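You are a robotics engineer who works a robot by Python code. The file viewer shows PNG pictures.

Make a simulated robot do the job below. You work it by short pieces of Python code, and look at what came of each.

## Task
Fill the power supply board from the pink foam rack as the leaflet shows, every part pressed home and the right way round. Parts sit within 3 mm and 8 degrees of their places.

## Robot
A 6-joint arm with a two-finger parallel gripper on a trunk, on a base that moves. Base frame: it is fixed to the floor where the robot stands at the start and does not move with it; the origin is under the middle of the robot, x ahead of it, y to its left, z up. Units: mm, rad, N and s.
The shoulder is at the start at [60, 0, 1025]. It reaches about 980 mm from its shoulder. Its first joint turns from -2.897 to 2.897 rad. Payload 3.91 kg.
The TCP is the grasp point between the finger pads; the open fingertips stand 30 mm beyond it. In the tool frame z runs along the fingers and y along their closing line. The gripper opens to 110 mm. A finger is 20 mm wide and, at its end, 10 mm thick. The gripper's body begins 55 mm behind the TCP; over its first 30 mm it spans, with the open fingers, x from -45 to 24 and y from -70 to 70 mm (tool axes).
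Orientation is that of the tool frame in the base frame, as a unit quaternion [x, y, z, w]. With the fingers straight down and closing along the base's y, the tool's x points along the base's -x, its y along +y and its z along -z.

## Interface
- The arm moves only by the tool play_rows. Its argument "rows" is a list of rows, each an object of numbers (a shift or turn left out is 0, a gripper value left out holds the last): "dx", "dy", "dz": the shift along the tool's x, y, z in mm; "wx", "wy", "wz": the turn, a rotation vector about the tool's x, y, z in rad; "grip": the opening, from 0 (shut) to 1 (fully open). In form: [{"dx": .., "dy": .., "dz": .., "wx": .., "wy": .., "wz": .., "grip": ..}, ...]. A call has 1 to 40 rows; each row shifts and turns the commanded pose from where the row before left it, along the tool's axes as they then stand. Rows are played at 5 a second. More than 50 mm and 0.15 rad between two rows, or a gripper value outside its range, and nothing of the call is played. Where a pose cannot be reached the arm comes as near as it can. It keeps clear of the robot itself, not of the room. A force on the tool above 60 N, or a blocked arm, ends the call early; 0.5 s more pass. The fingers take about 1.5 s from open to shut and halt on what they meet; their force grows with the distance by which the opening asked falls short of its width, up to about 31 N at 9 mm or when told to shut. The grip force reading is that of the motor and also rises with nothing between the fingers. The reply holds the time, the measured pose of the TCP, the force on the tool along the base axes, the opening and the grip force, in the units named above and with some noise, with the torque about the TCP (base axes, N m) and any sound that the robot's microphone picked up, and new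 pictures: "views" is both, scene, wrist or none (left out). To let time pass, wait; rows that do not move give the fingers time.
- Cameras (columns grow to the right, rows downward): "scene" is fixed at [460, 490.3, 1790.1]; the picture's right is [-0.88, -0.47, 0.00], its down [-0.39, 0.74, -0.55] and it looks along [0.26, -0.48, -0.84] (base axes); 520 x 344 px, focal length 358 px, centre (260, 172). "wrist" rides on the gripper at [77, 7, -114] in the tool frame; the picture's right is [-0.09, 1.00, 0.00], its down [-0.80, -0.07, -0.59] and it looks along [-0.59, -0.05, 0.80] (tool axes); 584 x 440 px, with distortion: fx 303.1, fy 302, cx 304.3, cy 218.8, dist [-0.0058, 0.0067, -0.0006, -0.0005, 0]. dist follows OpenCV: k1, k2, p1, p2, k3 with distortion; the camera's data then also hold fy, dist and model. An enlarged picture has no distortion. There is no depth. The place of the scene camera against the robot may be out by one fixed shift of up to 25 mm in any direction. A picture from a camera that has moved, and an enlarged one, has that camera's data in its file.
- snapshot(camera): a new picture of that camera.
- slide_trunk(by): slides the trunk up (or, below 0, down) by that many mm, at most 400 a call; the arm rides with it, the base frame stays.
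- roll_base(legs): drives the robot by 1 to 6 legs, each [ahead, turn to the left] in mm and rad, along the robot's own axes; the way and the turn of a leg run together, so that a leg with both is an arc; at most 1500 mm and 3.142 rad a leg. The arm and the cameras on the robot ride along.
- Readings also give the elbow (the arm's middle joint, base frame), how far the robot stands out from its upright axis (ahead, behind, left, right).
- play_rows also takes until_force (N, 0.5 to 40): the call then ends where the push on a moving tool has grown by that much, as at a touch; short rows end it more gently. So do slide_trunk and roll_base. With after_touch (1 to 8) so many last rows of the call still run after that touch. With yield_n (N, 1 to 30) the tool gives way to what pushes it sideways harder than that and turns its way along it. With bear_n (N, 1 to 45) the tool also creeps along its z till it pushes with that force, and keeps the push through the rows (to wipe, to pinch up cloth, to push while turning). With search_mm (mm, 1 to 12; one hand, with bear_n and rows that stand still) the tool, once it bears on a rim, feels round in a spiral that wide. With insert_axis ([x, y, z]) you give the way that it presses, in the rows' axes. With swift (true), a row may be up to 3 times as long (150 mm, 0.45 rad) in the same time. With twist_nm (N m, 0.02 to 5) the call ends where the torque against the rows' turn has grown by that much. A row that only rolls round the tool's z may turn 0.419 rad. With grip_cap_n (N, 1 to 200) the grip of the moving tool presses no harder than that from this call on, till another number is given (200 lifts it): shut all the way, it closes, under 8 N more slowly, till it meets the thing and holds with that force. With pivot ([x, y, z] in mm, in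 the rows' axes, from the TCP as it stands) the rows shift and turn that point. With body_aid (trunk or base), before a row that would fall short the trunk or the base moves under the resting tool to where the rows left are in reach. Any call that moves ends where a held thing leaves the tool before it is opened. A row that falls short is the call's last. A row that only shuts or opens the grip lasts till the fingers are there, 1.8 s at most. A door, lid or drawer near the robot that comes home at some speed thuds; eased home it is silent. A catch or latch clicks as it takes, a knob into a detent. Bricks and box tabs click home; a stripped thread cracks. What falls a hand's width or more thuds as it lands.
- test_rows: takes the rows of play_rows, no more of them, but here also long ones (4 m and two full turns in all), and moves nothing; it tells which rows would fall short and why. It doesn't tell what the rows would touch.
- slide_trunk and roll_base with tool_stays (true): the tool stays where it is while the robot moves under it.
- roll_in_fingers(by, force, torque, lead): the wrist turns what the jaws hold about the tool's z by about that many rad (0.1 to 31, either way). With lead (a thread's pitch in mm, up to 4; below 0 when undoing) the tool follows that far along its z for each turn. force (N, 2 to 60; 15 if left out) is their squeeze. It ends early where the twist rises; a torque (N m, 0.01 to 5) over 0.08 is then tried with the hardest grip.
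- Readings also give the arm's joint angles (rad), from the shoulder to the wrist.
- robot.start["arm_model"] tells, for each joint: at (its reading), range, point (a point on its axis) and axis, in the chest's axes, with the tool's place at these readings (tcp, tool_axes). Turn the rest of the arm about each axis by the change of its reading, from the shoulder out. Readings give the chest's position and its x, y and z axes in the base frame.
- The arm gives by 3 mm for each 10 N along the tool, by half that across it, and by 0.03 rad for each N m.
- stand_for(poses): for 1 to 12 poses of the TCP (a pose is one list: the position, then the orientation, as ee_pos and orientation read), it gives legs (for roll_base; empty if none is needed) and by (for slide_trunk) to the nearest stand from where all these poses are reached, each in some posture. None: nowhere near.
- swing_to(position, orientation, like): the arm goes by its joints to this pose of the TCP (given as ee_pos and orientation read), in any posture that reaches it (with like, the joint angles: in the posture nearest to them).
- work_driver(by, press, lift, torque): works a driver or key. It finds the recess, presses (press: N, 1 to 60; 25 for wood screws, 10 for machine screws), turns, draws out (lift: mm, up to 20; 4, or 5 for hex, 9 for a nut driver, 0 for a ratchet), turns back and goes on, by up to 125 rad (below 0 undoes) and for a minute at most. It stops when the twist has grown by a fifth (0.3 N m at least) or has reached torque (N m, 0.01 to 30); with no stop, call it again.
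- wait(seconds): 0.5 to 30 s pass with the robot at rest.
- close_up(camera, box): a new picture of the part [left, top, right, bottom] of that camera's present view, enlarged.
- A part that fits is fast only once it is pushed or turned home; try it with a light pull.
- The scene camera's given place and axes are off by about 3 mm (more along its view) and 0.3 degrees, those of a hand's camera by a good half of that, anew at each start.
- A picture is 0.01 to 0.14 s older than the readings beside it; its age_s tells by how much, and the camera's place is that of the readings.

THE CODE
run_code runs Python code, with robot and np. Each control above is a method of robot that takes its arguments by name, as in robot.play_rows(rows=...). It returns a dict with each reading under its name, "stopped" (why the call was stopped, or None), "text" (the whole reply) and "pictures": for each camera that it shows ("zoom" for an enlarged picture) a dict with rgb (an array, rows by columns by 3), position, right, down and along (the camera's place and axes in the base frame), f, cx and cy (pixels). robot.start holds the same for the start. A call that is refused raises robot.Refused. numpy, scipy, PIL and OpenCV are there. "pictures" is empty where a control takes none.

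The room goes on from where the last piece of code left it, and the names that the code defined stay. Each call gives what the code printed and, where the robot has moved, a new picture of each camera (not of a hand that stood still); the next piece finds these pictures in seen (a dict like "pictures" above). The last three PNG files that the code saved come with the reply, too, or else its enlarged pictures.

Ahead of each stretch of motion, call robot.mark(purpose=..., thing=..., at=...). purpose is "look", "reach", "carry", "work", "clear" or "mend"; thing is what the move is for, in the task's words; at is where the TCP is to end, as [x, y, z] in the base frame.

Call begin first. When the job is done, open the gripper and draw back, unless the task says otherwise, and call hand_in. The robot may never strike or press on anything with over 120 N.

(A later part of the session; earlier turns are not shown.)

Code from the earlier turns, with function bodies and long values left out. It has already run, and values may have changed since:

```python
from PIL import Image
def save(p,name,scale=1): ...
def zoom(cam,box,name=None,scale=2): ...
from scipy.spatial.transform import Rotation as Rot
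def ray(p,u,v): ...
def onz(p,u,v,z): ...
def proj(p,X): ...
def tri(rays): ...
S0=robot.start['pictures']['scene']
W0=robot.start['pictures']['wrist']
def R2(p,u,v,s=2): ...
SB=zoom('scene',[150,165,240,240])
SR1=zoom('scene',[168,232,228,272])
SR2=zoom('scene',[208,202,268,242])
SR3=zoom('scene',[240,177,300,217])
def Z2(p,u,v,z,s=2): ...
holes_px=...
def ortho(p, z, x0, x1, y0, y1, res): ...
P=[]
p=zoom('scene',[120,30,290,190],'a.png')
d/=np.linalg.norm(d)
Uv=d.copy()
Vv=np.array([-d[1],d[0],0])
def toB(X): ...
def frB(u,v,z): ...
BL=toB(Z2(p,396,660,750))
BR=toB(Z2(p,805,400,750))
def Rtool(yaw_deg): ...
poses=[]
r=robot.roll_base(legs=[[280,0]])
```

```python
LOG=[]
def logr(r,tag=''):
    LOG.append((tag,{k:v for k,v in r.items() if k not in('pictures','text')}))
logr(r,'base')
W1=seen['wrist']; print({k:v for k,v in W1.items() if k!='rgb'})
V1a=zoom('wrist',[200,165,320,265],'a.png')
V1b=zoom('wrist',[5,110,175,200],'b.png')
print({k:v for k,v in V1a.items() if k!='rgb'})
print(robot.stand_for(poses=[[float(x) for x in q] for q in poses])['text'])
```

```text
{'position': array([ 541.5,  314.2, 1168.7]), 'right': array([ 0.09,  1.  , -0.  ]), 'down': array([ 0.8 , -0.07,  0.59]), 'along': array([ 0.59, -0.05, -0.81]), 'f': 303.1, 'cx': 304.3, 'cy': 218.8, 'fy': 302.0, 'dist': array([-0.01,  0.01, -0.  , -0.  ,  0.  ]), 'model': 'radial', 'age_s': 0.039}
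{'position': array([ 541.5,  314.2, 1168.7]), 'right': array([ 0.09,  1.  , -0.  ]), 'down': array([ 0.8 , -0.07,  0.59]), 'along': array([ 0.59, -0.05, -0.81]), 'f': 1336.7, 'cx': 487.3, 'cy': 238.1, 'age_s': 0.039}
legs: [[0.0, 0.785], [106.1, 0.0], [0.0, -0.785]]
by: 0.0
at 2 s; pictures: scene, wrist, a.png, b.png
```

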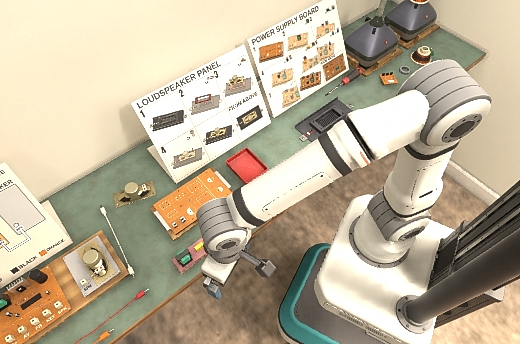

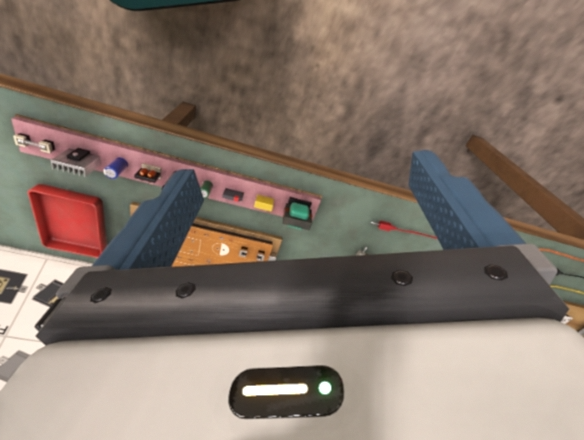

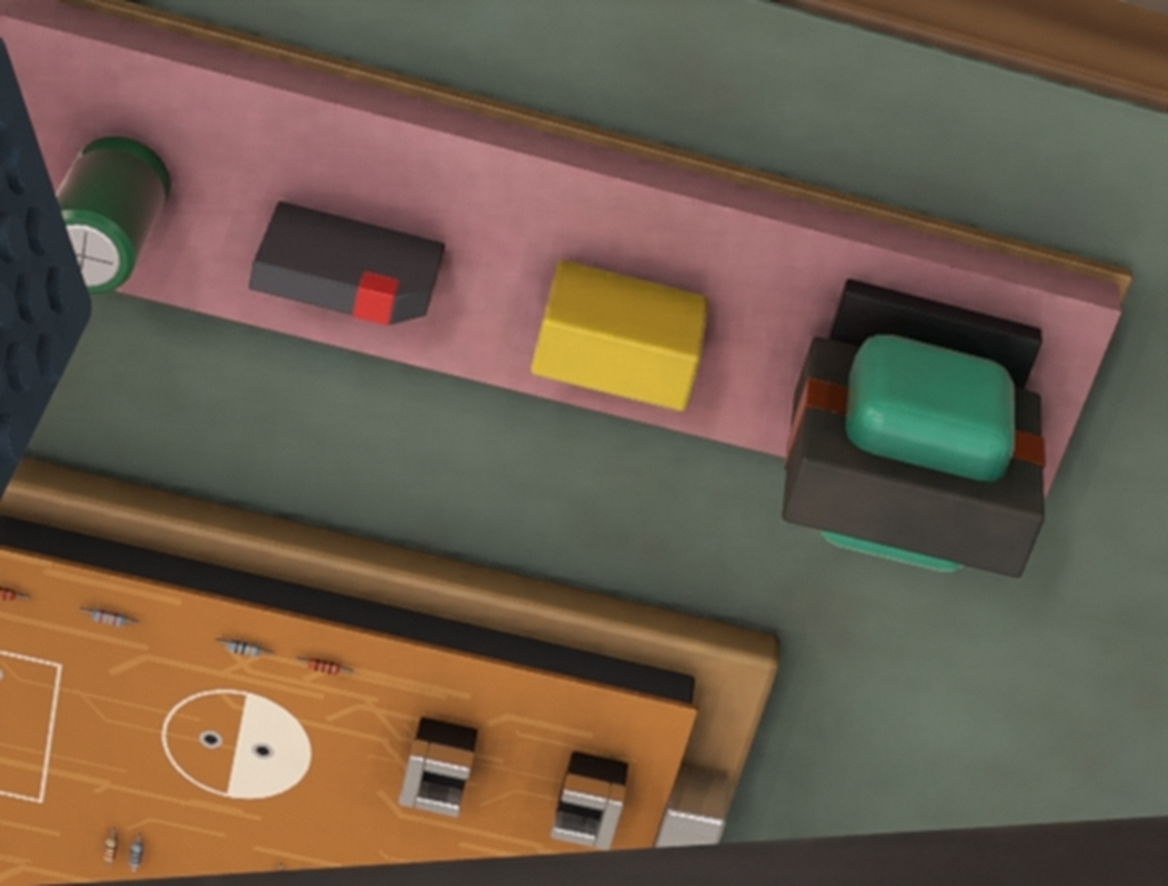

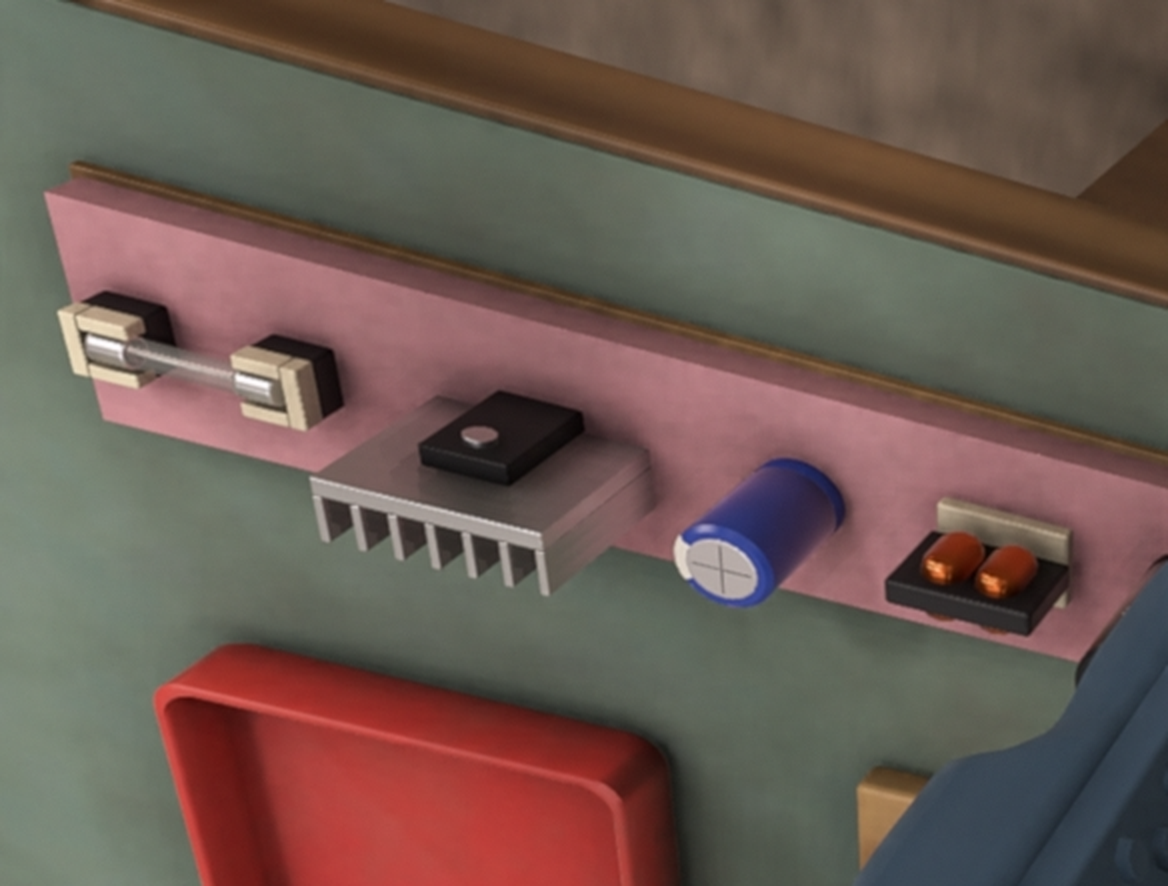

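```python
def pose_of(r): return np.array(r['ee_pos'],float),Rot.from_quat(r['orientation']).as_matrix()
def row_between(p0,R0,p1,R1,grip=None):
    d=R0.T@(p1-p0); w=Rot.from_matrix(R0.T@R1).as_rotvec()
    row=dict(dx=float(d[0]),dy=float(d[1]),dz=float(d[2]),wx=float(w[0]),wy=float(w[1]),wz=float(w[2]))
    if grip is not None: row['grip']=float(grip)
    return row
p0,R0=pose_of(r)
for q in poses:
    p1=np.array(q[:3]);R1=Rot.from_quat(q[3:]).as_matrix()
    t=robot.test_rows(rows=[row_between(p0,R0,p1,R1)])
    print(toB(p1),t['text'].replace('\n',' | '),'||',robot.stand_for(poses=[[float(x) for x in q]])['text'].replace('\n',' '))
```

```text
[-564.  664.  815.] every row is in reach || legs: [] by: 0.0
[-513.  853.  815.] every row is in reach || legs: [[75.0, 0.0]] by: 0.0
[-513.  853.  815.] every row is in reach || legs: [[75.0, 0.0]] by: 0.0
[-513.  853.  900.] every row is in reach || legs: [[75.0, 0.0]] by: 0.0
[-193.  662.  805.] every row is in reach || legs: [] by: 0.0
[-193.  662.  805.] every row is in reach || legs: [] by: 0.0
[-345.  838.  815.] every row is in reach || legs: [] by: 0.0
[-460.  849.  805.] every row is in reach || legs: [[75.0, 0.0]] by: 0.0
at 2 s; pictures: scene, wrist
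```

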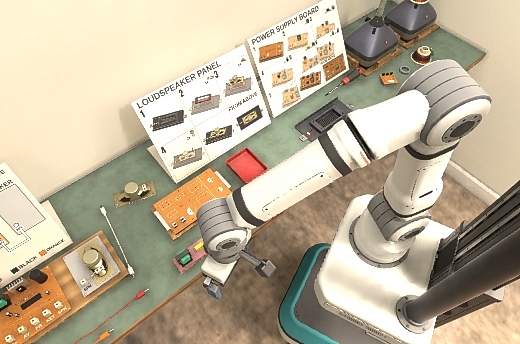

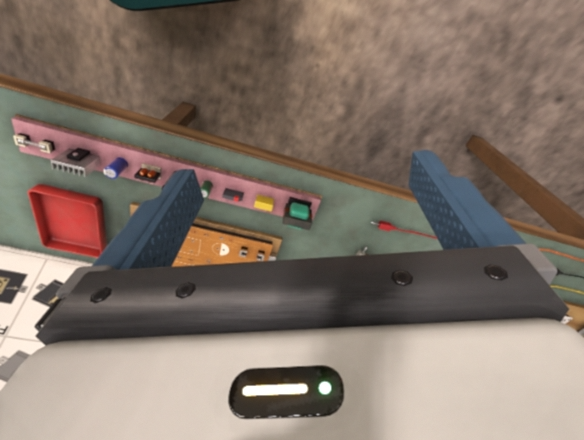

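```python
from scipy.spatial.transform import Slerp
CMD=[np.array([618.0,306.8,1054.8]),Rot.from_quat([0,1,0,0]).as_matrix()]
GRIP=[1.0]
LAST=[r]
def path_rows(way,R1=None,grip=None,step=32.,rot_span=(0,1),grip_span=(0,1),blend=25.,nmin=2):
    """way: list of base-frame points; corners are rounded; eased speed"""
    p0,R0=CMD
    pts=[p0]+[np.array(w,float) for w in way]
    dense=[pts[0]]
    for i in range(1,len(pts)-1):
        a,b,c=pts[i-1],pts[i],pts[i+1]
        la=np.linalg.norm(b-a);lc=np.linalg.norm(c-b)
        ra=min(blend,la*(0.5 if i>1 else 0.9));rc=min(blend,lc*(0.5 if i<len(pts)-2 else 0.9))
        A=b+(a-b)/la*ra;C=b+(c-b)/lc*rc
        for t in np.linspace(0,1,12): dense.append((1-t)**2*A+2*t*(1-t)*b+t*t*C)
    dense.append(pts[-1]); dense=np.array(dense)
    s=np.r_[0,np.cumsum(np.linalg.norm(np.diff(dense,axis=0),axis=1)+1e-9)]
    if R1 is None: R1=R0
    if isinstance(R1,tuple):   # (R, turn about base z in rad, chosen way round)
        R1,turn=R1
        rest=Rot.from_matrix((Rot.from_rotvec([0,0,turn]).as_matrix()@R0).T@R1).as_rotvec()
        Rf=lambda t:Rot.from_rotvec([0,0,turn*t]).as_matrix()@R0@Rot.from_rotvec(rest*t).as_matrix(); ang=abs(turn)+np.linalg.norm(rest)
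    else:
        w=Rot.from_matrix(R0.T@R1).as_rotvec(); Rf=lambda t:R0@Rot.from_rotvec(w*t).as_matrix(); ang=np.linalg.norm(w)
    n=int(max(nmin,np.ceil(s[-1]/step*1.3),np.ceil(ang/0.142/(rot_span[1]-rot_span[0]))))
    def ease(t,k=0.23):
        v=1/(1-k)
        return v*t*t/(2*k) if t<k else (1-v*(1-t)**2/(2*k) if t>1-k else v*(t-k/2))
    rows=[];pp,Rp=p0,R0;g0=GRIP[0]
    for i in range(1,n+1):
        t=i/n; si=ease(t)*s[-1]
        pn=np.array([np.interp(si,s,dense[:,k]) for k in range(3)])
        Rn=Rf(float(np.clip((t-rot_span[0])/(rot_span[1]-rot_span[0]),0,1)))
        g=None
        if grip is not None and t>grip_span[0]: g=grip
        rows.append(row_between(pp,Rp,pn,Rn,g));pp,Rp=pn,Rn
    return rows,pp,Rp
def report(r):
    p,R=pose_of(r); e=Rot.from_matrix(R@CMD[1].T).as_rotvec()
    print('t',r['time'],'stopped',r['stopped'],'| meas',toB(p),'err',toB(p-CMD[0]),'rot err mrad',toB(e)*1000,'| F',toB(np.array(r['contact_force'])),'T',r['ft_torque'],'open',r['opening'],'ff',r['finger_force'])
    known=('time','ee_pos','orientation','contact_force','ft_torque','opening','finger_force','joint angles','elbow','trunk travel','robot x','stands out','chest')
    for l in r['text'].split('\n'):
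        if not l.startswith(known): print('   >',l)
def play(rows,pe,Re,tag='',**kw):
    r=robot.play_rows(rows=rows,**kw)
    CMD[0],CMD[1]=pe,Re
    for w in rows:
        if 'grip' in w: GRIP[0]=w['grip']
    LAST[0]=r; logr(r,tag); LOG[-1][1]['cmd']=(pe.copy(),Re.copy()); report(r); return r
def move(way,R1=None,grip=None,tag='',play_kw={},**kw):
    rows,pe,Re=path_rows(way,R1,grip,**kw)
    return play(rows,pe,Re,tag,**play_kw)
def mark(purpose,thing,at): robot.mark(purpose=purpose,thing=thing,at=[float(round(x,1)) for x in at])
mark('reach','transformer',frB(-562,664,815))
r=move([frB(-558,655,965)],Rtool(-90),grip=58/110,tag='T_high')
```

```text
t 4.7 stopped None | meas [-558.52  657.05  964.9 ] err [-0.52  2.05 -0.1 ] rot err mrad [-3.93 -0.77 -3.67] | F [ 0.39 -0.16  0.  ] T [0.0, -0.02, 0.0] open 58.6 ff 0.2
   > joints allow a turn about the tool's z of: [2.094, -3.84]
at 5 s; pictures: scene, wrist
```

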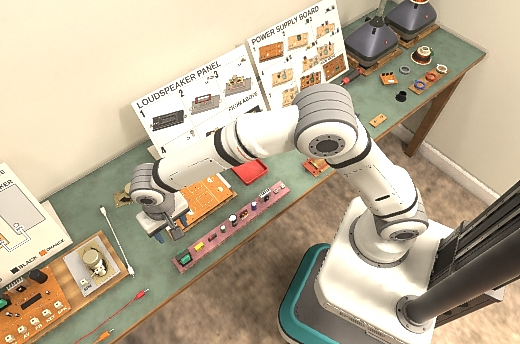

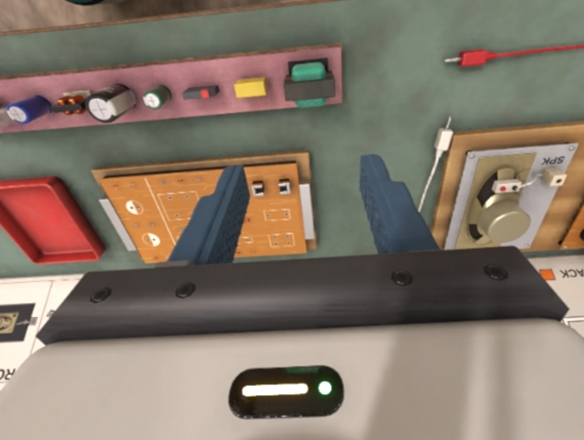

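```python
W2=seen['wrist']
V2a=zoom('wrist',[255,40,355,115],'a.png')
V2b=zoom('wrist',[230,160,330,260],'b.png')
V2c=zoom('wrist',[105,165,215,255],'c.png')
V2d=zoom('wrist',[170,55,280,130])
V2e=zoom('wrist',[70,65,180,140])
V2f=zoom('wrist',[0,70,100,145])
print({k:np.round(v,4).tolist() for k,v in W2.items() if k in('position','right','down','along')}, r['ee_pos'],r['orientation'])
```

```text
{'position': [751.2, 304.2, 1080.6], 'right': [0.4584, 0.8887, -0.002], 'down': [0.7163, -0.3681, 0.5929], 'along': [0.5262, -0.2732, -0.8053]} [819.2, 269.4, 964.9] [0.194, 0.981, 0.0, -0.002]
at 5 s; pictures: a.png, b.png, c.png
```

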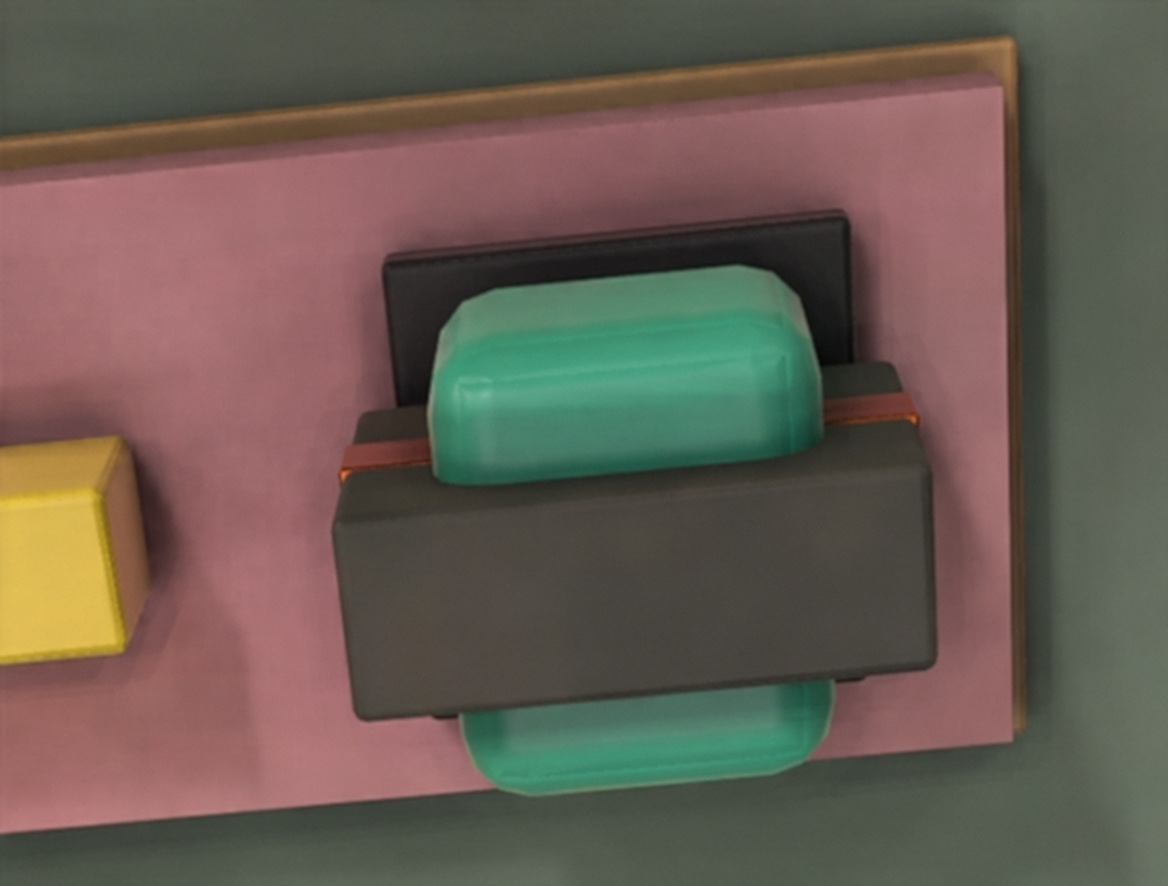

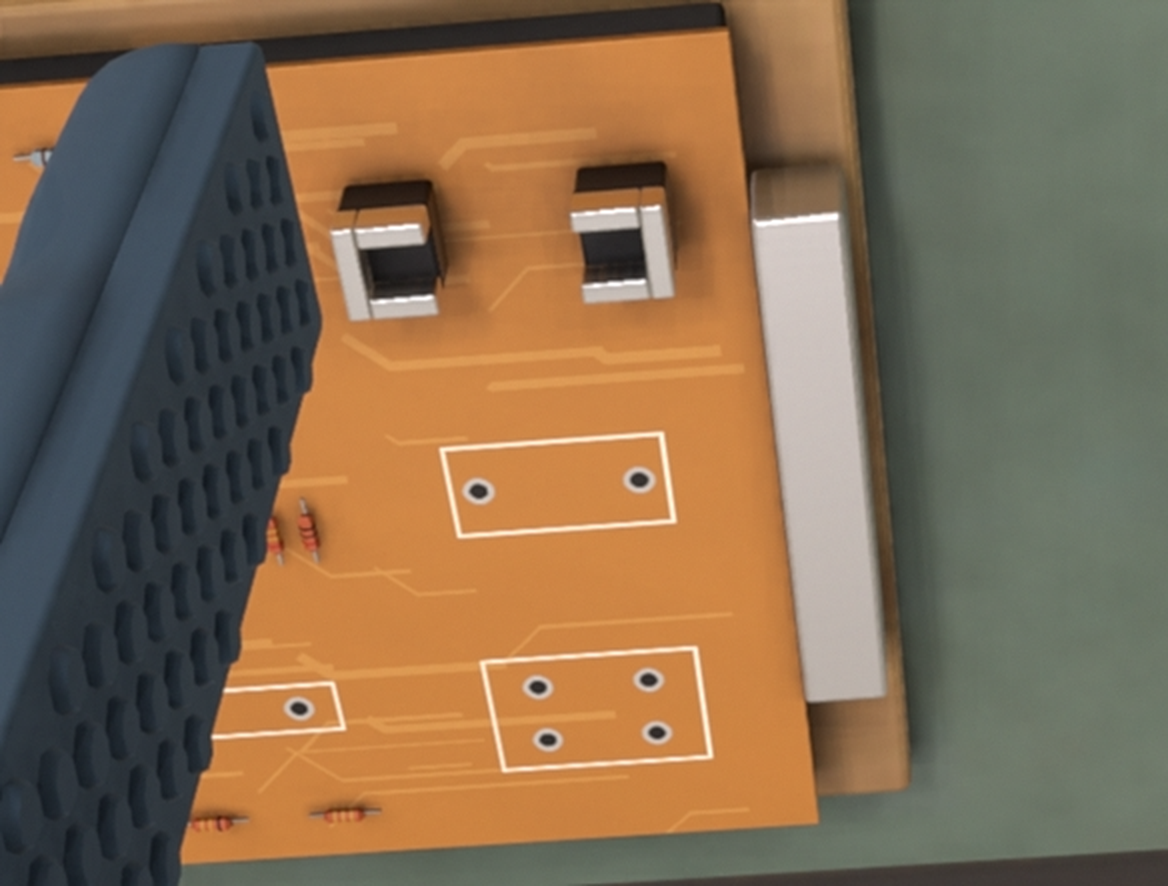

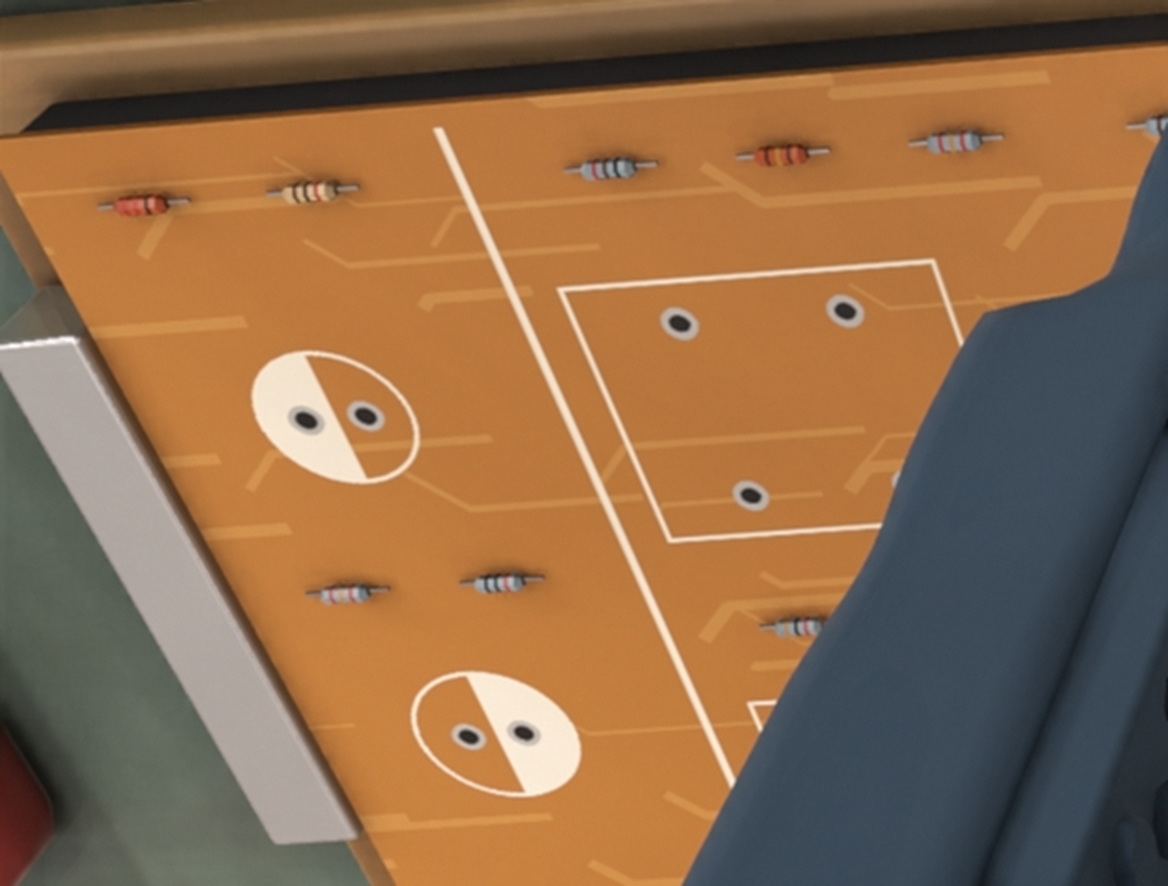

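```python
from scipy import ndimage as ndi
from scipy.optimize import least_squares
def blob(p,u,v,rad=7):
    im=np.asarray(p['rgb']).astype(float); g=im@[0.5,0.4,0.1]
    H,W=g.shape
    for it in range(3):
        iu,iv=int(round(u)),int(round(v))
        if iu-rad<0 or iv-rad<0 or iu+rad>=W or iv+rad>=H: return None
        w=g[iv-rad:iv+rad+1,iu-rad:iu+rad+1]
        lo=ndi.gaussian_filter(w,0.7).min(); hi=np.percentile(w,65)
        if hi-lo<35: return None
        th=lo+0.55*(hi-lo)
        lab,n=ndi.label(w<th)
        sm=ndi.gaussian_filter(w,0.7); j=np.unravel_index(sm.argmin(),sm.shape)
        if lab[j]==0: return None
        m=ndi.binary_dilation(lab==lab[j])
        wt=np.clip((th-w)/(0.3*(hi-lo)),0,1)*m
        cy,cx=ndi.center_of_mass(wt); u,v=iu-rad+cx,iv-rad+cy
    return np.array([u,v])
def h2(u,v): return (u+0.5)/2-0.5,(v+0.5)/2-0.5
OBS=[]  # (view id, picture, name, uv)
HN=[k for k in holes_px if k not in('c1','c2','c3','c4')]
for k in HN:
    uv=blob(SB,*h2(*holes_px[k]),rad=4); OBS.append(('S',SB,k,uv))
for k,uv in dict(C1=(263,750),C2=(210,739)).items(): OBS.append(('W1',V1a,k,blob(V1a,*h2(*uv),rad=5)))
for k,uv in dict(y1=(639,480),y2=(479,491),ch4=(648,680),ch3=(538,687),ch1=(657,733),ch2=(548,740),r1=(299,708)).items(): OBS.append(('W2',V2b,k,blob(V2b,*h2(*uv))))
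for k,uv in dict(t4=(845,311),t3=(679,324),t2=(750,495),g1=(366,416),g2=(306,420),b1=(524,733),b2=(468,737)).items(): OBS.append(('W2',V2c,k,blob(V2c,*h2(*uv)))) 
for k in HN:
    rs=[ray(p,*uv) for vid,p,n,uv in OBS if n==k]
    if len(rs)>1:
        X,e=tri(rs); print(k,toB(X),np.round(e,2))
for vid,p,n,uv in OBS:
    if vid!='S': print(vid,n,toB(onz(p,*uv,770)),toB(onz(p,*uv,770))-toB(onz(SB,*[o[3] for o in OBS if o[0]=='S' and o[2]==n][0],770)))
```

```text
ch1 [-514.55  884.27  726.7 ] [2.21 2.21]
ch2 [-497.34  880.07  732.53] [3.21 3.21]
ch3 [-496.77  871.42  728.94] [3.41 3.41]
ch4 [-513.89  876.57  721.56] [2.33 2.33]
y1 [-513.22  858.22  687.39] [2.73 2.73]
y2 [-492.05  837.28  720.45] [4.75 4.75]
r1 [-462.5   857.34  750.32] [5.13 5.13]
t2 [-393.34  787.02  784.88] [6.91 6.91]
t3 [-395.72  758.67  790.74] [7.01 7.01]
t4 [-415.26  759.23  789.84] [7.04 7.04]
C1 [-461.99  793.69  747.13] [1.25 1.25]
C2 [-451.28  794.14  746.49] [0.91 0.91]
b1 [-350.11  822.84  783.42] [6.95 6.95]
b2 [-343.14  822.07  784.31] [6.85 6.85]
g1 [-353.48  768.33  790.21] [6.98 6.98]
g2 [-346.64  767.85  791.02] [7.01 7.01]
W1 C1 [-464.94  770.91  770.  ] [ -0.53 -11.04   0.  ]
W1 C2 [-454.57  770.91  770.  ] [ -0.21 -11.01   0.  ]
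W2 y1 [-522.05  799.36  770.  ] [  2.16 -13.32   0.  ]
W2 y2 [-498.87  799.32  770.  ] [  3.11 -13.2    0.  ]
W2 ch4 [-518.83  836.28  770.  ] [  2.4  -11.93   0.  ]
W2 ch3 [-501.99  836.25  770.  ] [  2.87 -12.07   0.  ]
W2 ch1 [-518.82  846.81  770.  ] [  2.41 -11.64   0.  ]
W2 ch2 [-501.97  846.79  770.  ] [  2.88 -11.75   0.  ]
W2 r1 [-465.15  837.23  770.  ] [  4.27 -12.    -0.  ]
W2 t4 [-405.38  762.84  770.  ] [  6.28 -14.64   0.  ]
W2 t3 [-384.35  762.8   770.  ] [  6.92 -14.6    0.  ]
W2 t2 [-384.28  789.13  770.  ] [  7.   -13.59  -0.  ]
W2 g1 [-339.87  772.75  770.  ] [  8.38 -14.2    0.  ]
W2 g2 [-332.05  772.73  770.  ] [  8.93 -14.22   0.  ]
W2 b1 [-339.73  825.42  770.  ] [  8.58 -12.7    0.  ]
W2 b2 [-331.93  825.43  770.  ] [  8.93 -12.36   0.  ]
at 5 s; pictures: none, as the robot has not moved
```

```python
# nominal hand-eye from given data
def cam_R(p): return np.c_[p['right'],p['down'],p['along']]
def ortho_R(M):
    u,s,vt=np.linalg.svd(M); return u@vt
def corr_cam(p,he,dv,scene=False):
    """he: 6 (camera-frame shift mm, rot mrad) shared; dv: 6 per view (world shift, world rot mrad about the camera)"""
    Rc=ortho_R(cam_R(p)); q=dict(p)
    if scene:
        pos=np.array(p['position'])+he[:3]; Rn=Rot.from_rotvec(he[3:]/1000).as_matrix()@Rc
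    else:
        pos=np.array(p['position'])+Rc@he[:3]+dv[:3]; Rn=Rot.from_rotvec(dv[3:]/1000).as_matrix()@Rc@Rot.from_rotvec(he[3:]/1000).as_matrix()
    q['position']=pos;q['right'],q['down'],q['along']=Rn.T; return q
EXTRA=[] # (view id, picture, name, uv, sigma)
def addx(vid,p,d,sig=1.0):
    for k,uv in d.items(): EXTRA.append((vid,p,k,np.array(h2(*uv)),sig))
addx('W1',V1a,dict(TFR=(783,519),TFL=(1021,576),c4=(695,708),RK=(1119,310),TBR=(848,281),TBL=(1040,329)))
addx('W2',V2a,dict(TFR=(355,720),TFL=(937,668),RK=(1003,86),RKF=(1013,741),TBR=(383,256),TBL=(849,208)))
addx('W2',V2b,dict(c4=(728,28),c1=(818,823)))
addx('S',SB,dict(c4=(342,635),c1=(135,368)))
addx('S',SR1,dict(TFR=(337,280),TFL=(124,436),RKF=(69,475),TBL=(260,608),TBR=(435,478)))
BA={}
def bundle(verbose=True):
    vids=sorted({o[0] for o in OBS+EXTRA if o[0]!='S'})
    xn=sorted({o[2] for o in EXTRA})
    def unpack(x):
        sc=x[:6];he=x[6:12];zb=x[12];i=13
        H={k:np.r_[x[i+2*j:i+2*j+2],zb] for j,k in enumerate(HN)}; i+=2*len(HN)
        for j,k in enumerate(xn): H[k]=x[i+3*j:i+3*j+3]
        i+=3*len(xn)
        D={k:x[i+6*j:i+6*j+6] for j,k in enumerate(vids)}
        return sc,he,zb,H,D
    def res(x,det=False):
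        sc,he,zb,H,D=unpack(x); out=[];cache={};dd=[]
        for o in OBS+EXTRA:
            vid,p,n,uv=o[:4]; sig=o[4] if len(o)>4 else 0.35
            if id(p) not in cache: cache[id(p)]=corr_cam(p,sc,None,True) if vid=='S' else corr_cam(p,he,D[vid])
            e=(proj(cache[id(p)],H[n])[0]-uv); out.append(e/sig); dd.append((vid,n,e))
        if det: return dd
        out+= [sc[:3]/12,sc[3:]/4,he[:3]/1.5,he[3:]/2.5]+[np.r_[D[k][:3]/0.4,D[k][3:]/1.5] for k in vids]
        for k in('c1','c4'):
            if k in H: out.append([(H[k][2]-zb)/0.2])
        return np.concatenate(out)
    x0=np.r_[BA.get('sc',np.zeros(6)),BA.get('he',np.zeros(6)),BA.get('zb',780.)]
    for k in HN: x0=np.r_[x0,BA['H'][k][:2] if 'H' in BA else Z2(SB,*holes_px[k],780)[:2]]
    for k in xn:
        if 'H' in BA and k in BA['H']: x0=np.r_[x0,BA['H'][k]]
        else:
            o=[o for o in EXTRA if o[2]==k][-1]; x0=np.r_[x0,onz(o[1],*o[3],785)]
    for k in vids: x0=np.r_[x0,BA.get('D',{}).get(k,np.zeros(6))]
    s=least_squares(res,x0,loss='soft_l1',f_scale=2.0,x_scale='jac')
    BA['sc'],BA['he'],BA['zb'],BA['H'],BA['D']=unpack(s.x)
    sd=np.sqrt(np.diag(np.linalg.pinv(s.jac.T@s.jac)))
    if verbose:
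        print('cost',round(s.cost,1),'n',len(s.fun),'scene',BA['sc'],'he',BA['he'],'+-',sd[6:12],'zb',round(BA['zb'],2),'+-',round(sd[12],2))
        for k in vids: print(k,BA['D'][k])
        print('big residuals',[(v,n,np.round(e,1).tolist()) for v,n,e in res(s.x,True) if np.abs(e).max()>1.2])
bundle()
for k,X in BA['H'].items(): print(k,toB(X))
```

```text
cost 11.8 n 142 scene [-7.75  4.17  3.22  1.11  6.25 -3.  ] he [-0.64 -0.52 -0.32 -2.25 -0.37 -0.01] +- [1.49 1.42 1.45 2.21 1.93 2.1 ] zb 785.56 +- 2.51
W1 [ 0.07 -0.17  0.12 -0.83 -1.09 -0.19]
W2 [-0.06  0.16 -0.13  0.71  0.04  0.11]
big residuals []
ch1 [-520.66  833.51  785.56]
ch2 [-504.61  833.5   785.56]
ch3 [-504.64  823.47  785.56]
ch4 [-520.66  823.48  785.56]
y1 [-523.74  788.38  785.56]
y2 [-501.72  788.31  785.56]
r1 [-469.63  824.37  785.56]
r2 [-449.75  824.32  785.56]
h1 [-414.71  828.21  785.56]
h2 [-390.74  828.22  785.56]
h3 [-402.76  819.72  785.56]
t1 [-412.86  778.68  785.56]
t2 [-392.79  778.58  785.56]
t3 [-392.88  753.54  785.56]
t4 [-412.87  753.59  785.56]
C1 [-464.93  758.25  785.56]
C2 [-454.95  758.23  785.56]
b1 [-350.4   813.12  785.56]
b2 [-343.    813.09  785.56]
g1 [-350.59  762.99  785.56]
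g2 [-343.19  762.96  785.56]
RK [-592.9   619.36  775.94]
RKF [-592.8   667.04  776.83]
TBL [-580.83  626.28  777.61]
TBR [-545.3   626.25  778.14]
TFL [-583.79  649.99  816.95]
TFR [-542.15  649.65  817.66]
c1 [-542.52  853.25  785.57]
c4 [-542.56  722.82  785.56]
at 5 s; pictures: none, as the robot has not moved
```

```python
for rr,p in [(robot.start,W0),(LOG[0][1],W1),(LOG[1][1],W2)]:
    pt,Rt=pose_of(rr); print(Rt.T@(p['position']-pt), np.round(Rot.from_matrix(Rt.T@ortho_R(cam_R(p))).as_rotvec(),4).tolist())
def cc(vid,p): return corr_cam(p,BA['he'],BA['D'].get(vid,np.zeros(6)))
q=cc('W2',V2a)
for uv in [(333,522),(928,464),(355,720),(937,668)]: print(toB(Z2(q,*uv,817.3)))
F1=zoom('wrist',[190,150,290,260],'a.png');F2=zoom('wrist',[330,140,430,250],'b.png')
save(V2d,'c.png',2)
```

```text
[  75.8     6.33 -114.19] [-0.4807, -0.5307, 1.5973]
[  76.93    7.63 -113.83] [-0.4803, -0.5283, 1.5966]
[  76.58    6.21 -115.41] [-0.4829, -0.5276, 1.594]
[-542.22  636.48  817.3 ]
[-583.53  636.42  817.3 ]
[-542.06  649.81  817.3 ]
[-583.76  649.94  817.3 ]
at 5 s; pictures: a.png, b.png, c.png
```

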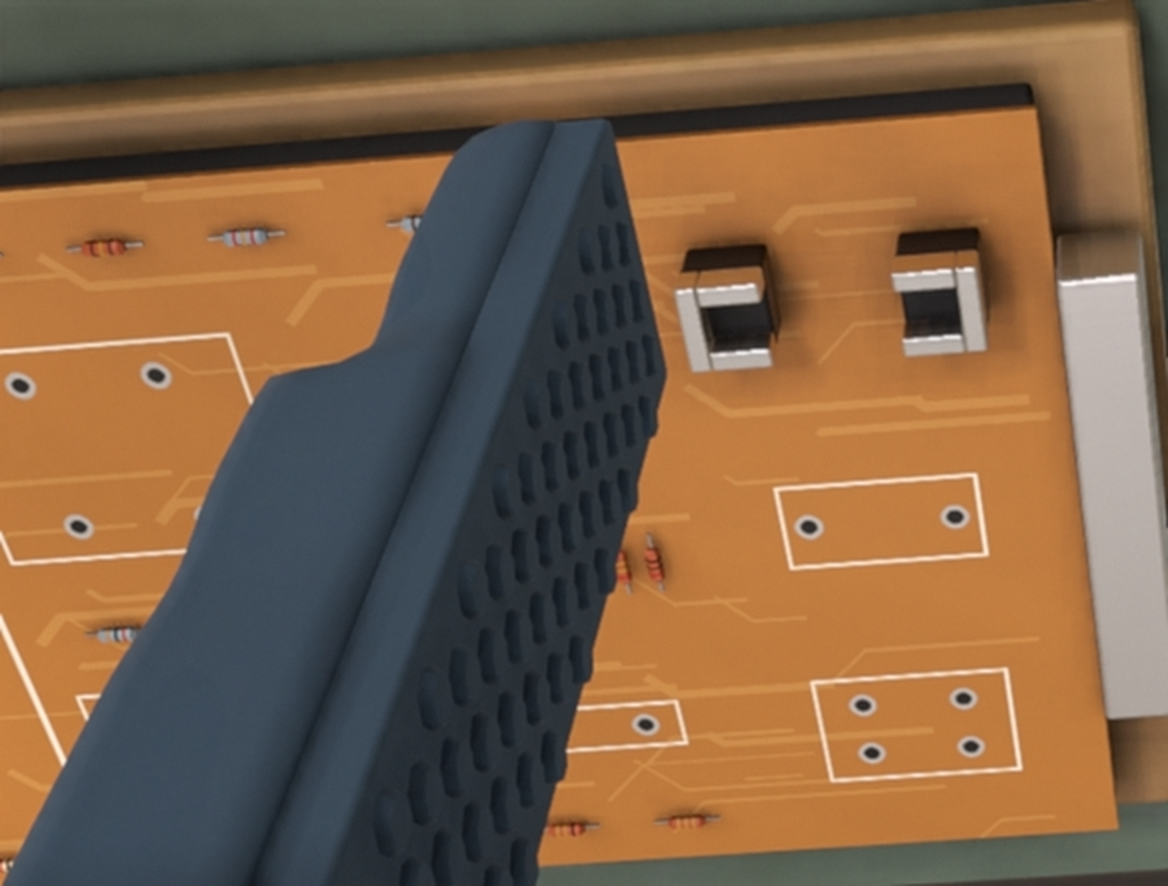

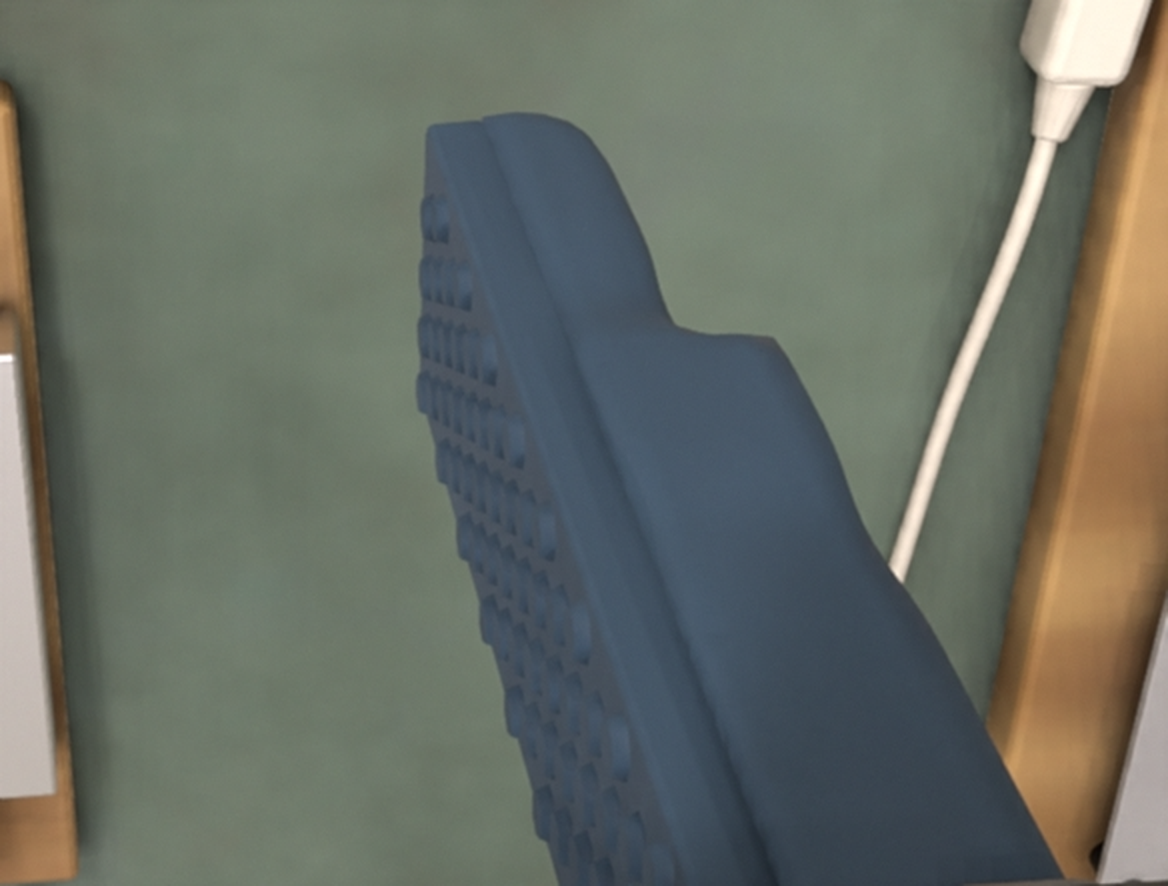

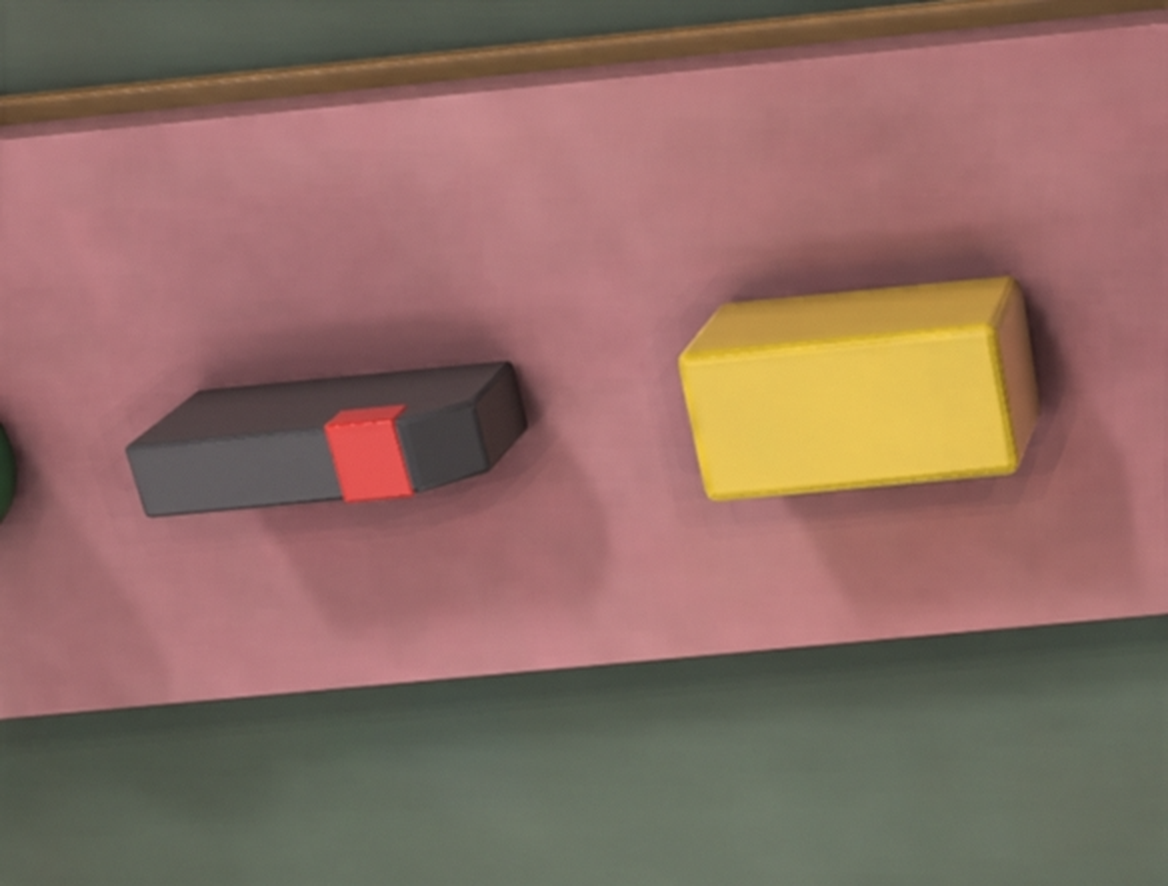

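```python
T_tc=np.array([76.7,6.8,-114.3]); R_tc=Rot.from_rotvec([-0.4813,-0.5289,1.596]).as_matrix()
def toolcam(p,he=None):
    """picture with its camera put into the tool frame"""
    q=dict(p); he=np.zeros(6) if he is None else he
    q['position']=T_tc+R_tc@he[:3]; q['right'],q['down'],q['along']=(R_tc@Rot.from_rotvec(he[3:]/1000).as_matrix()).T; return q
for he in (None,BA['he']):
    print(Z2(toolcam(F1,he),608,121,30),Z2(toolcam(F1,he),665,375,30),Z2(toolcam(F2,he),428,126,30))
def tool_from_cam(p):
    Rt=ortho_R(cam_R(p))@R_tc.T; return np.array(p['position'])-Rt@T_tc,Rt
for p in (W0,W1,W2): print(tool_from_cam(p)[0])
print(toB(tool_from_cam(W2)[0]),toB(Rot.from_matrix(tool_from_cam(W2)[1]@CMD[1].T).as_rotvec())*1000)
```

```text
[  7.98 -31.8   30.  ] [-11.67 -31.9   30.  ] [ 7.95 29.43 30.  ]
[  8.27 -32.5   30.  ] [-11.42 -32.61  30.  ] [ 8.25 28.78 30.  ]
[ 341.16  306.07 1054.84]
[ 617.85  307.58 1054.15]
[819.26 269.07 966.03]
[-558.24  657.23  966.03] [-3.53  0.32 -1.29]
at 5 s; pictures: none, as the robot has not moved
```

```python
FING=[(F1,58.6,10,-1,np.array(h2(608,121)),0.7),(F1,58.6,-10,-1,np.array(h2(665,375)),1.5),(F2,58.6,10,1,np.array(h2(428,126)),0.7)]
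Image.fromarray(np.hstack([np.kron(np.asarray(W0['rgb'])[155:190,175:210],np.ones((14,14,1))),np.kron(np.asarray(W0['rgb'])[140:175,400:435],np.ones((14,14,1)))]).astype('uint8')).save('a.png')
addx('W1',V1a,dict(YFR=(532,372),YFL=(685,409),RFR=(251,287),RNR=(252,263)))
addx('W2',V2d,dict(YFR=(710,500),YFL=(1017,473),RFR=(149,517),RNR=(127,448)))
addx('S',SR1,dict(YFR=(581,169),YFL=(453,263),RFR=(819,14)))
READ={'W1':LOG[0][1],'W2':LOG[1][1]}
def bundle(verbose=True):
    vids=sorted({o[0] for o in OBS+EXTRA if o[0]!='S'})
    xn=sorted({o[2] for o in EXTRA})
    pic={o[0]:o[1] for o in OBS+EXTRA}
    def unpack(x):
        sc=x[:6];he=x[6:12];zb=x[12];i=15
        H={k:np.r_[x[i+2*j:i+2*j+2],zb] for j,k in enumerate(HN)}; i+=2*len(HN)
        for j,k in enumerate(xn): H[k]=x[i+3*j:i+3*j+3]
        i+=3*len(xn)
        D={k:x[i+6*j:i+6*j+6] for j,k in enumerate(vids)}
        return sc,he,zb,H,D
    groups={}
    for o in OBS+EXTRA: groups.setdefault(id(o[1]),[]).append(o)
    def res(x,det=False):
        sc,he,zb,H,D=unpack(x); out=[];dd=[]
        for g in groups.values():
            vid,p=g[0][:2]
            q=corr_cam(p,sc,None,True) if vid=='S' else corr_cam(p,he,D[vid])
            E=proj(q,[H[o[2]] for o in g])-np.array([o[3] for o in g])
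            out.append((E/np.array([[o[4] if len(o)>4 else 0.35] for o in g])).ravel())
            if det: dd+=[(vid,o[2],e) for o,e in zip(g,E)]
        for p,w,xx,sy,uv,sig in FING:
            e=proj(toolcam(p,he),[xx-np.sign(xx)*x[14],sy*(w/2+x[13]),30])[0]-uv; out.append(e/sig); dd.append(('F',(w,xx,sy),e))
        if det: return dd
        out+= [sc[:3]/12,sc[3:]/4,he[:3]/1.5,he[3:]/2.5,[(x[13]-0.8)/0.6,(x[14]-0.1)/0.2]]+[np.r_[D[k][:3]/0.5,D[k][3:]/1.5] for k in vids]
        for k in vids:
            if k in READ:
                pt,Rt=tool_from_cam(corr_cam(pic[k],np.zeros(6),D[k])); pr,Rr=pose_of(READ[k])
                out.append(np.r_[(pt-pr)/0.5,Rot.from_matrix(Rt@Rr.T).as_rotvec()*1000/1.7])
        for k in('c1','c4'): out.append([(H[k][2]-zb)/0.2])
        for a,b,L in [('y1','y2',22),('t1','t2',20),('t3','t4',20),('t2','t3',25),('t1','t4',25),('ch1','ch2',16),('ch3','ch4',16),('h1','h2',24),('r1','r2',20)]:
            out.append([(np.linalg.norm(H[a]-H[b])-L)/0.06])
        return np.concatenate(out)
    x0=np.r_[BA.get('sc',np.zeros(6)),BA.get('he',np.zeros(6)),BA.get('zb',780.),0.8,0.1]
    for k in HN: x0=np.r_[x0,BA['H'][k][:2]]
    for k in xn:
        if k in BA['H']: x0=np.r_[x0,BA['H'][k]]
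        else:
            o=[o for o in EXTRA if o[2]==k and o[0]!='S'][-1]; x0=np.r_[x0,onz(o[1],*o[3],795)]
    for k in vids: x0=np.r_[x0,BA.get('D',{}).get(k,np.zeros(6))]
    s=least_squares(res,x0,loss='soft_l1',f_scale=2.0,x_scale='jac',max_nfev=25)
    BA['sc'],BA['he'],BA['zb'],BA['H'],BA['D']=unpack(s.x)
    sd=np.sqrt(np.diag(np.linalg.pinv(s.jac.T@s.jac)))
    if verbose:
        print('cost',round(s.cost,1),'n',len(s.fun),'scene',BA['sc'],'he',BA['he'],'+-',sd[6:12],'zb',round(BA['zb'],2),'+-',round(sd[12],2),'pad',s.x[13:15])
        print({k:np.round(BA['D'][k],1).tolist() for k in vids[-6:]})
        print('big residuals',[(v,n,np.round(e,1).tolist()) for v,n,e in res(s.x,True) if np.abs(e).max()>1.2])
bundle()
for k,X in BA['H'].items():
    if k[0] in 'TYRt': print(k,toB(X))
```

```text
cost 17.9 n 193 scene [-6.84  5.98  2.14  1.34  7.54 -3.18] he [ 0.92 -2.   -0.32 -1.78  0.64 -0.29] +- [0.3  0.38 1.24 2.   1.75 1.46] zb 784.19 +- 1.49 pad [1.15 0.19]
{'W1': [0.2, -0.5, 0.3, -0.3, -1.1, 0.1], 'W2': [-0.1, 0.3, -0.6, -0.1, 0.5, -0.9]}
big residuals []
t1 [-414.54  777.27  784.19]
t2 [-394.54  777.21  784.19]
t3 [-394.61  752.21  784.19]
t4 [-414.6   752.26  784.19]
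RFR [-450.46  644.8   793.44]
RK [-594.64  618.15  774.21]
RKF [-594.48  665.7   775.69]
RNR [-450.63  639.11  794.29]
TBL [-582.54  625.06  776.03]
TBR [-546.99  625.02  776.54]
TFL [-585.51  648.77  815.49]
TFR [-543.85  648.45  816.13]
YFL [-524.94  647.95  793.14]
YFR [-498.56  647.71  793.58]
at 5 s; pictures: a.png
```

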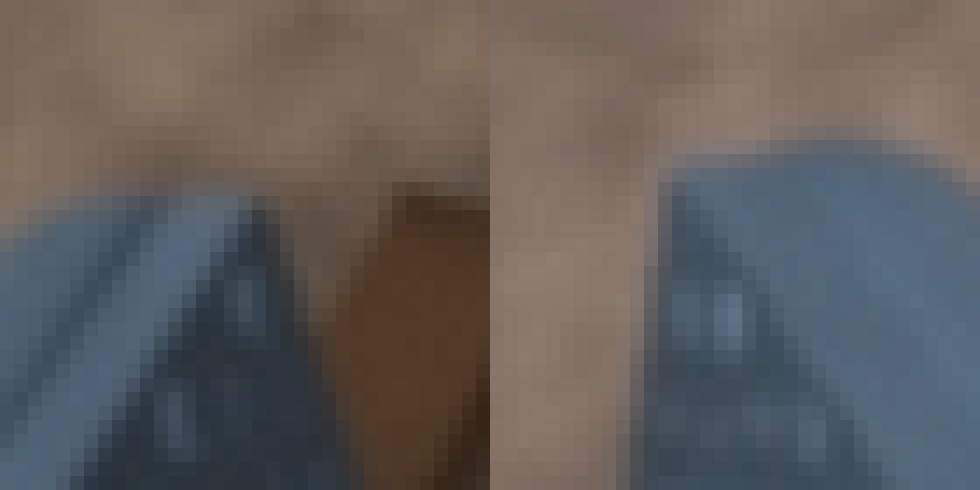

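```python
FING+=[(W0,109.9,10,-1,np.array([193.4,168.0]),0.4),(W0,109.9,10,1,np.array([411.7,151.0]),0.4)]
bundle()
q=cc('W2',V2a); zt=(BA['H']['TFL'][2]+BA['H']['TFR'][2])/2
Tc=np.mean([Z2(q,*uv,zt) for uv in [(333,522),(928,464),(355,720),(937,668)]],0); print(toB(Tc))
def est_pose(r,p=None):
    p1,R1=pose_of(r)
    if p is None: return p1,R1
    p2,R2=tool_from_cam(p); return (p1+p2)/2,ortho_R(R1+R2)
CMD[0],CMD[1]=tool_from_cam(corr_cam(W2,np.zeros(6),BA['D']['W2']))
print(toB(CMD[0]))
tg=Tc.copy(); tg[2]=zt+12
mark('reach','transformer',tg)
r=move([tg+[0,0,60],tg],Rtool(-90),grip=52/110,tag='T_grasp',step=26,rot_span=(0,0.5))
W3=robot.snapshot(camera='wrist')['pictures']['wrist']
V3a=zoom('wrist',[235,110,375,240],'a.png')
```

```text
cost 23.2 n 197 scene [-6.37  5.66  1.08  1.45  7.49 -3.01] he [ 0.93 -2.15  0.88 -1.74  0.78 -0.42] +- [0.3  0.36 0.88 2.   1.73 1.4 ] zb 783.11 +- 1.29 pad [0.94 0.22]
{'W1': [0.2, -0.6, 0.3, -0.5, -1.1, -0.0], 'W2': [-0.0, 0.4, -0.6, -0.0, 0.5, -0.9]}
big residuals []
[-564.68  642.5   814.75]
[-558.47  656.99  965.35]
t 6.7 stopped None | meas [-563.63  641.48  827.5 ] err [ 1.05 -1.02  0.75] rot err mrad [ 6.27 -0.81 -3.67] | F [-0.31 -0.56 -0.4 ] T [-0.03, 0.0, 0.01] open 52.1 ff 0.0
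   > joints allow a turn about the tool's z of: [2.094, -3.84]
at 7 s; pictures: scene, wrist, a.png
```

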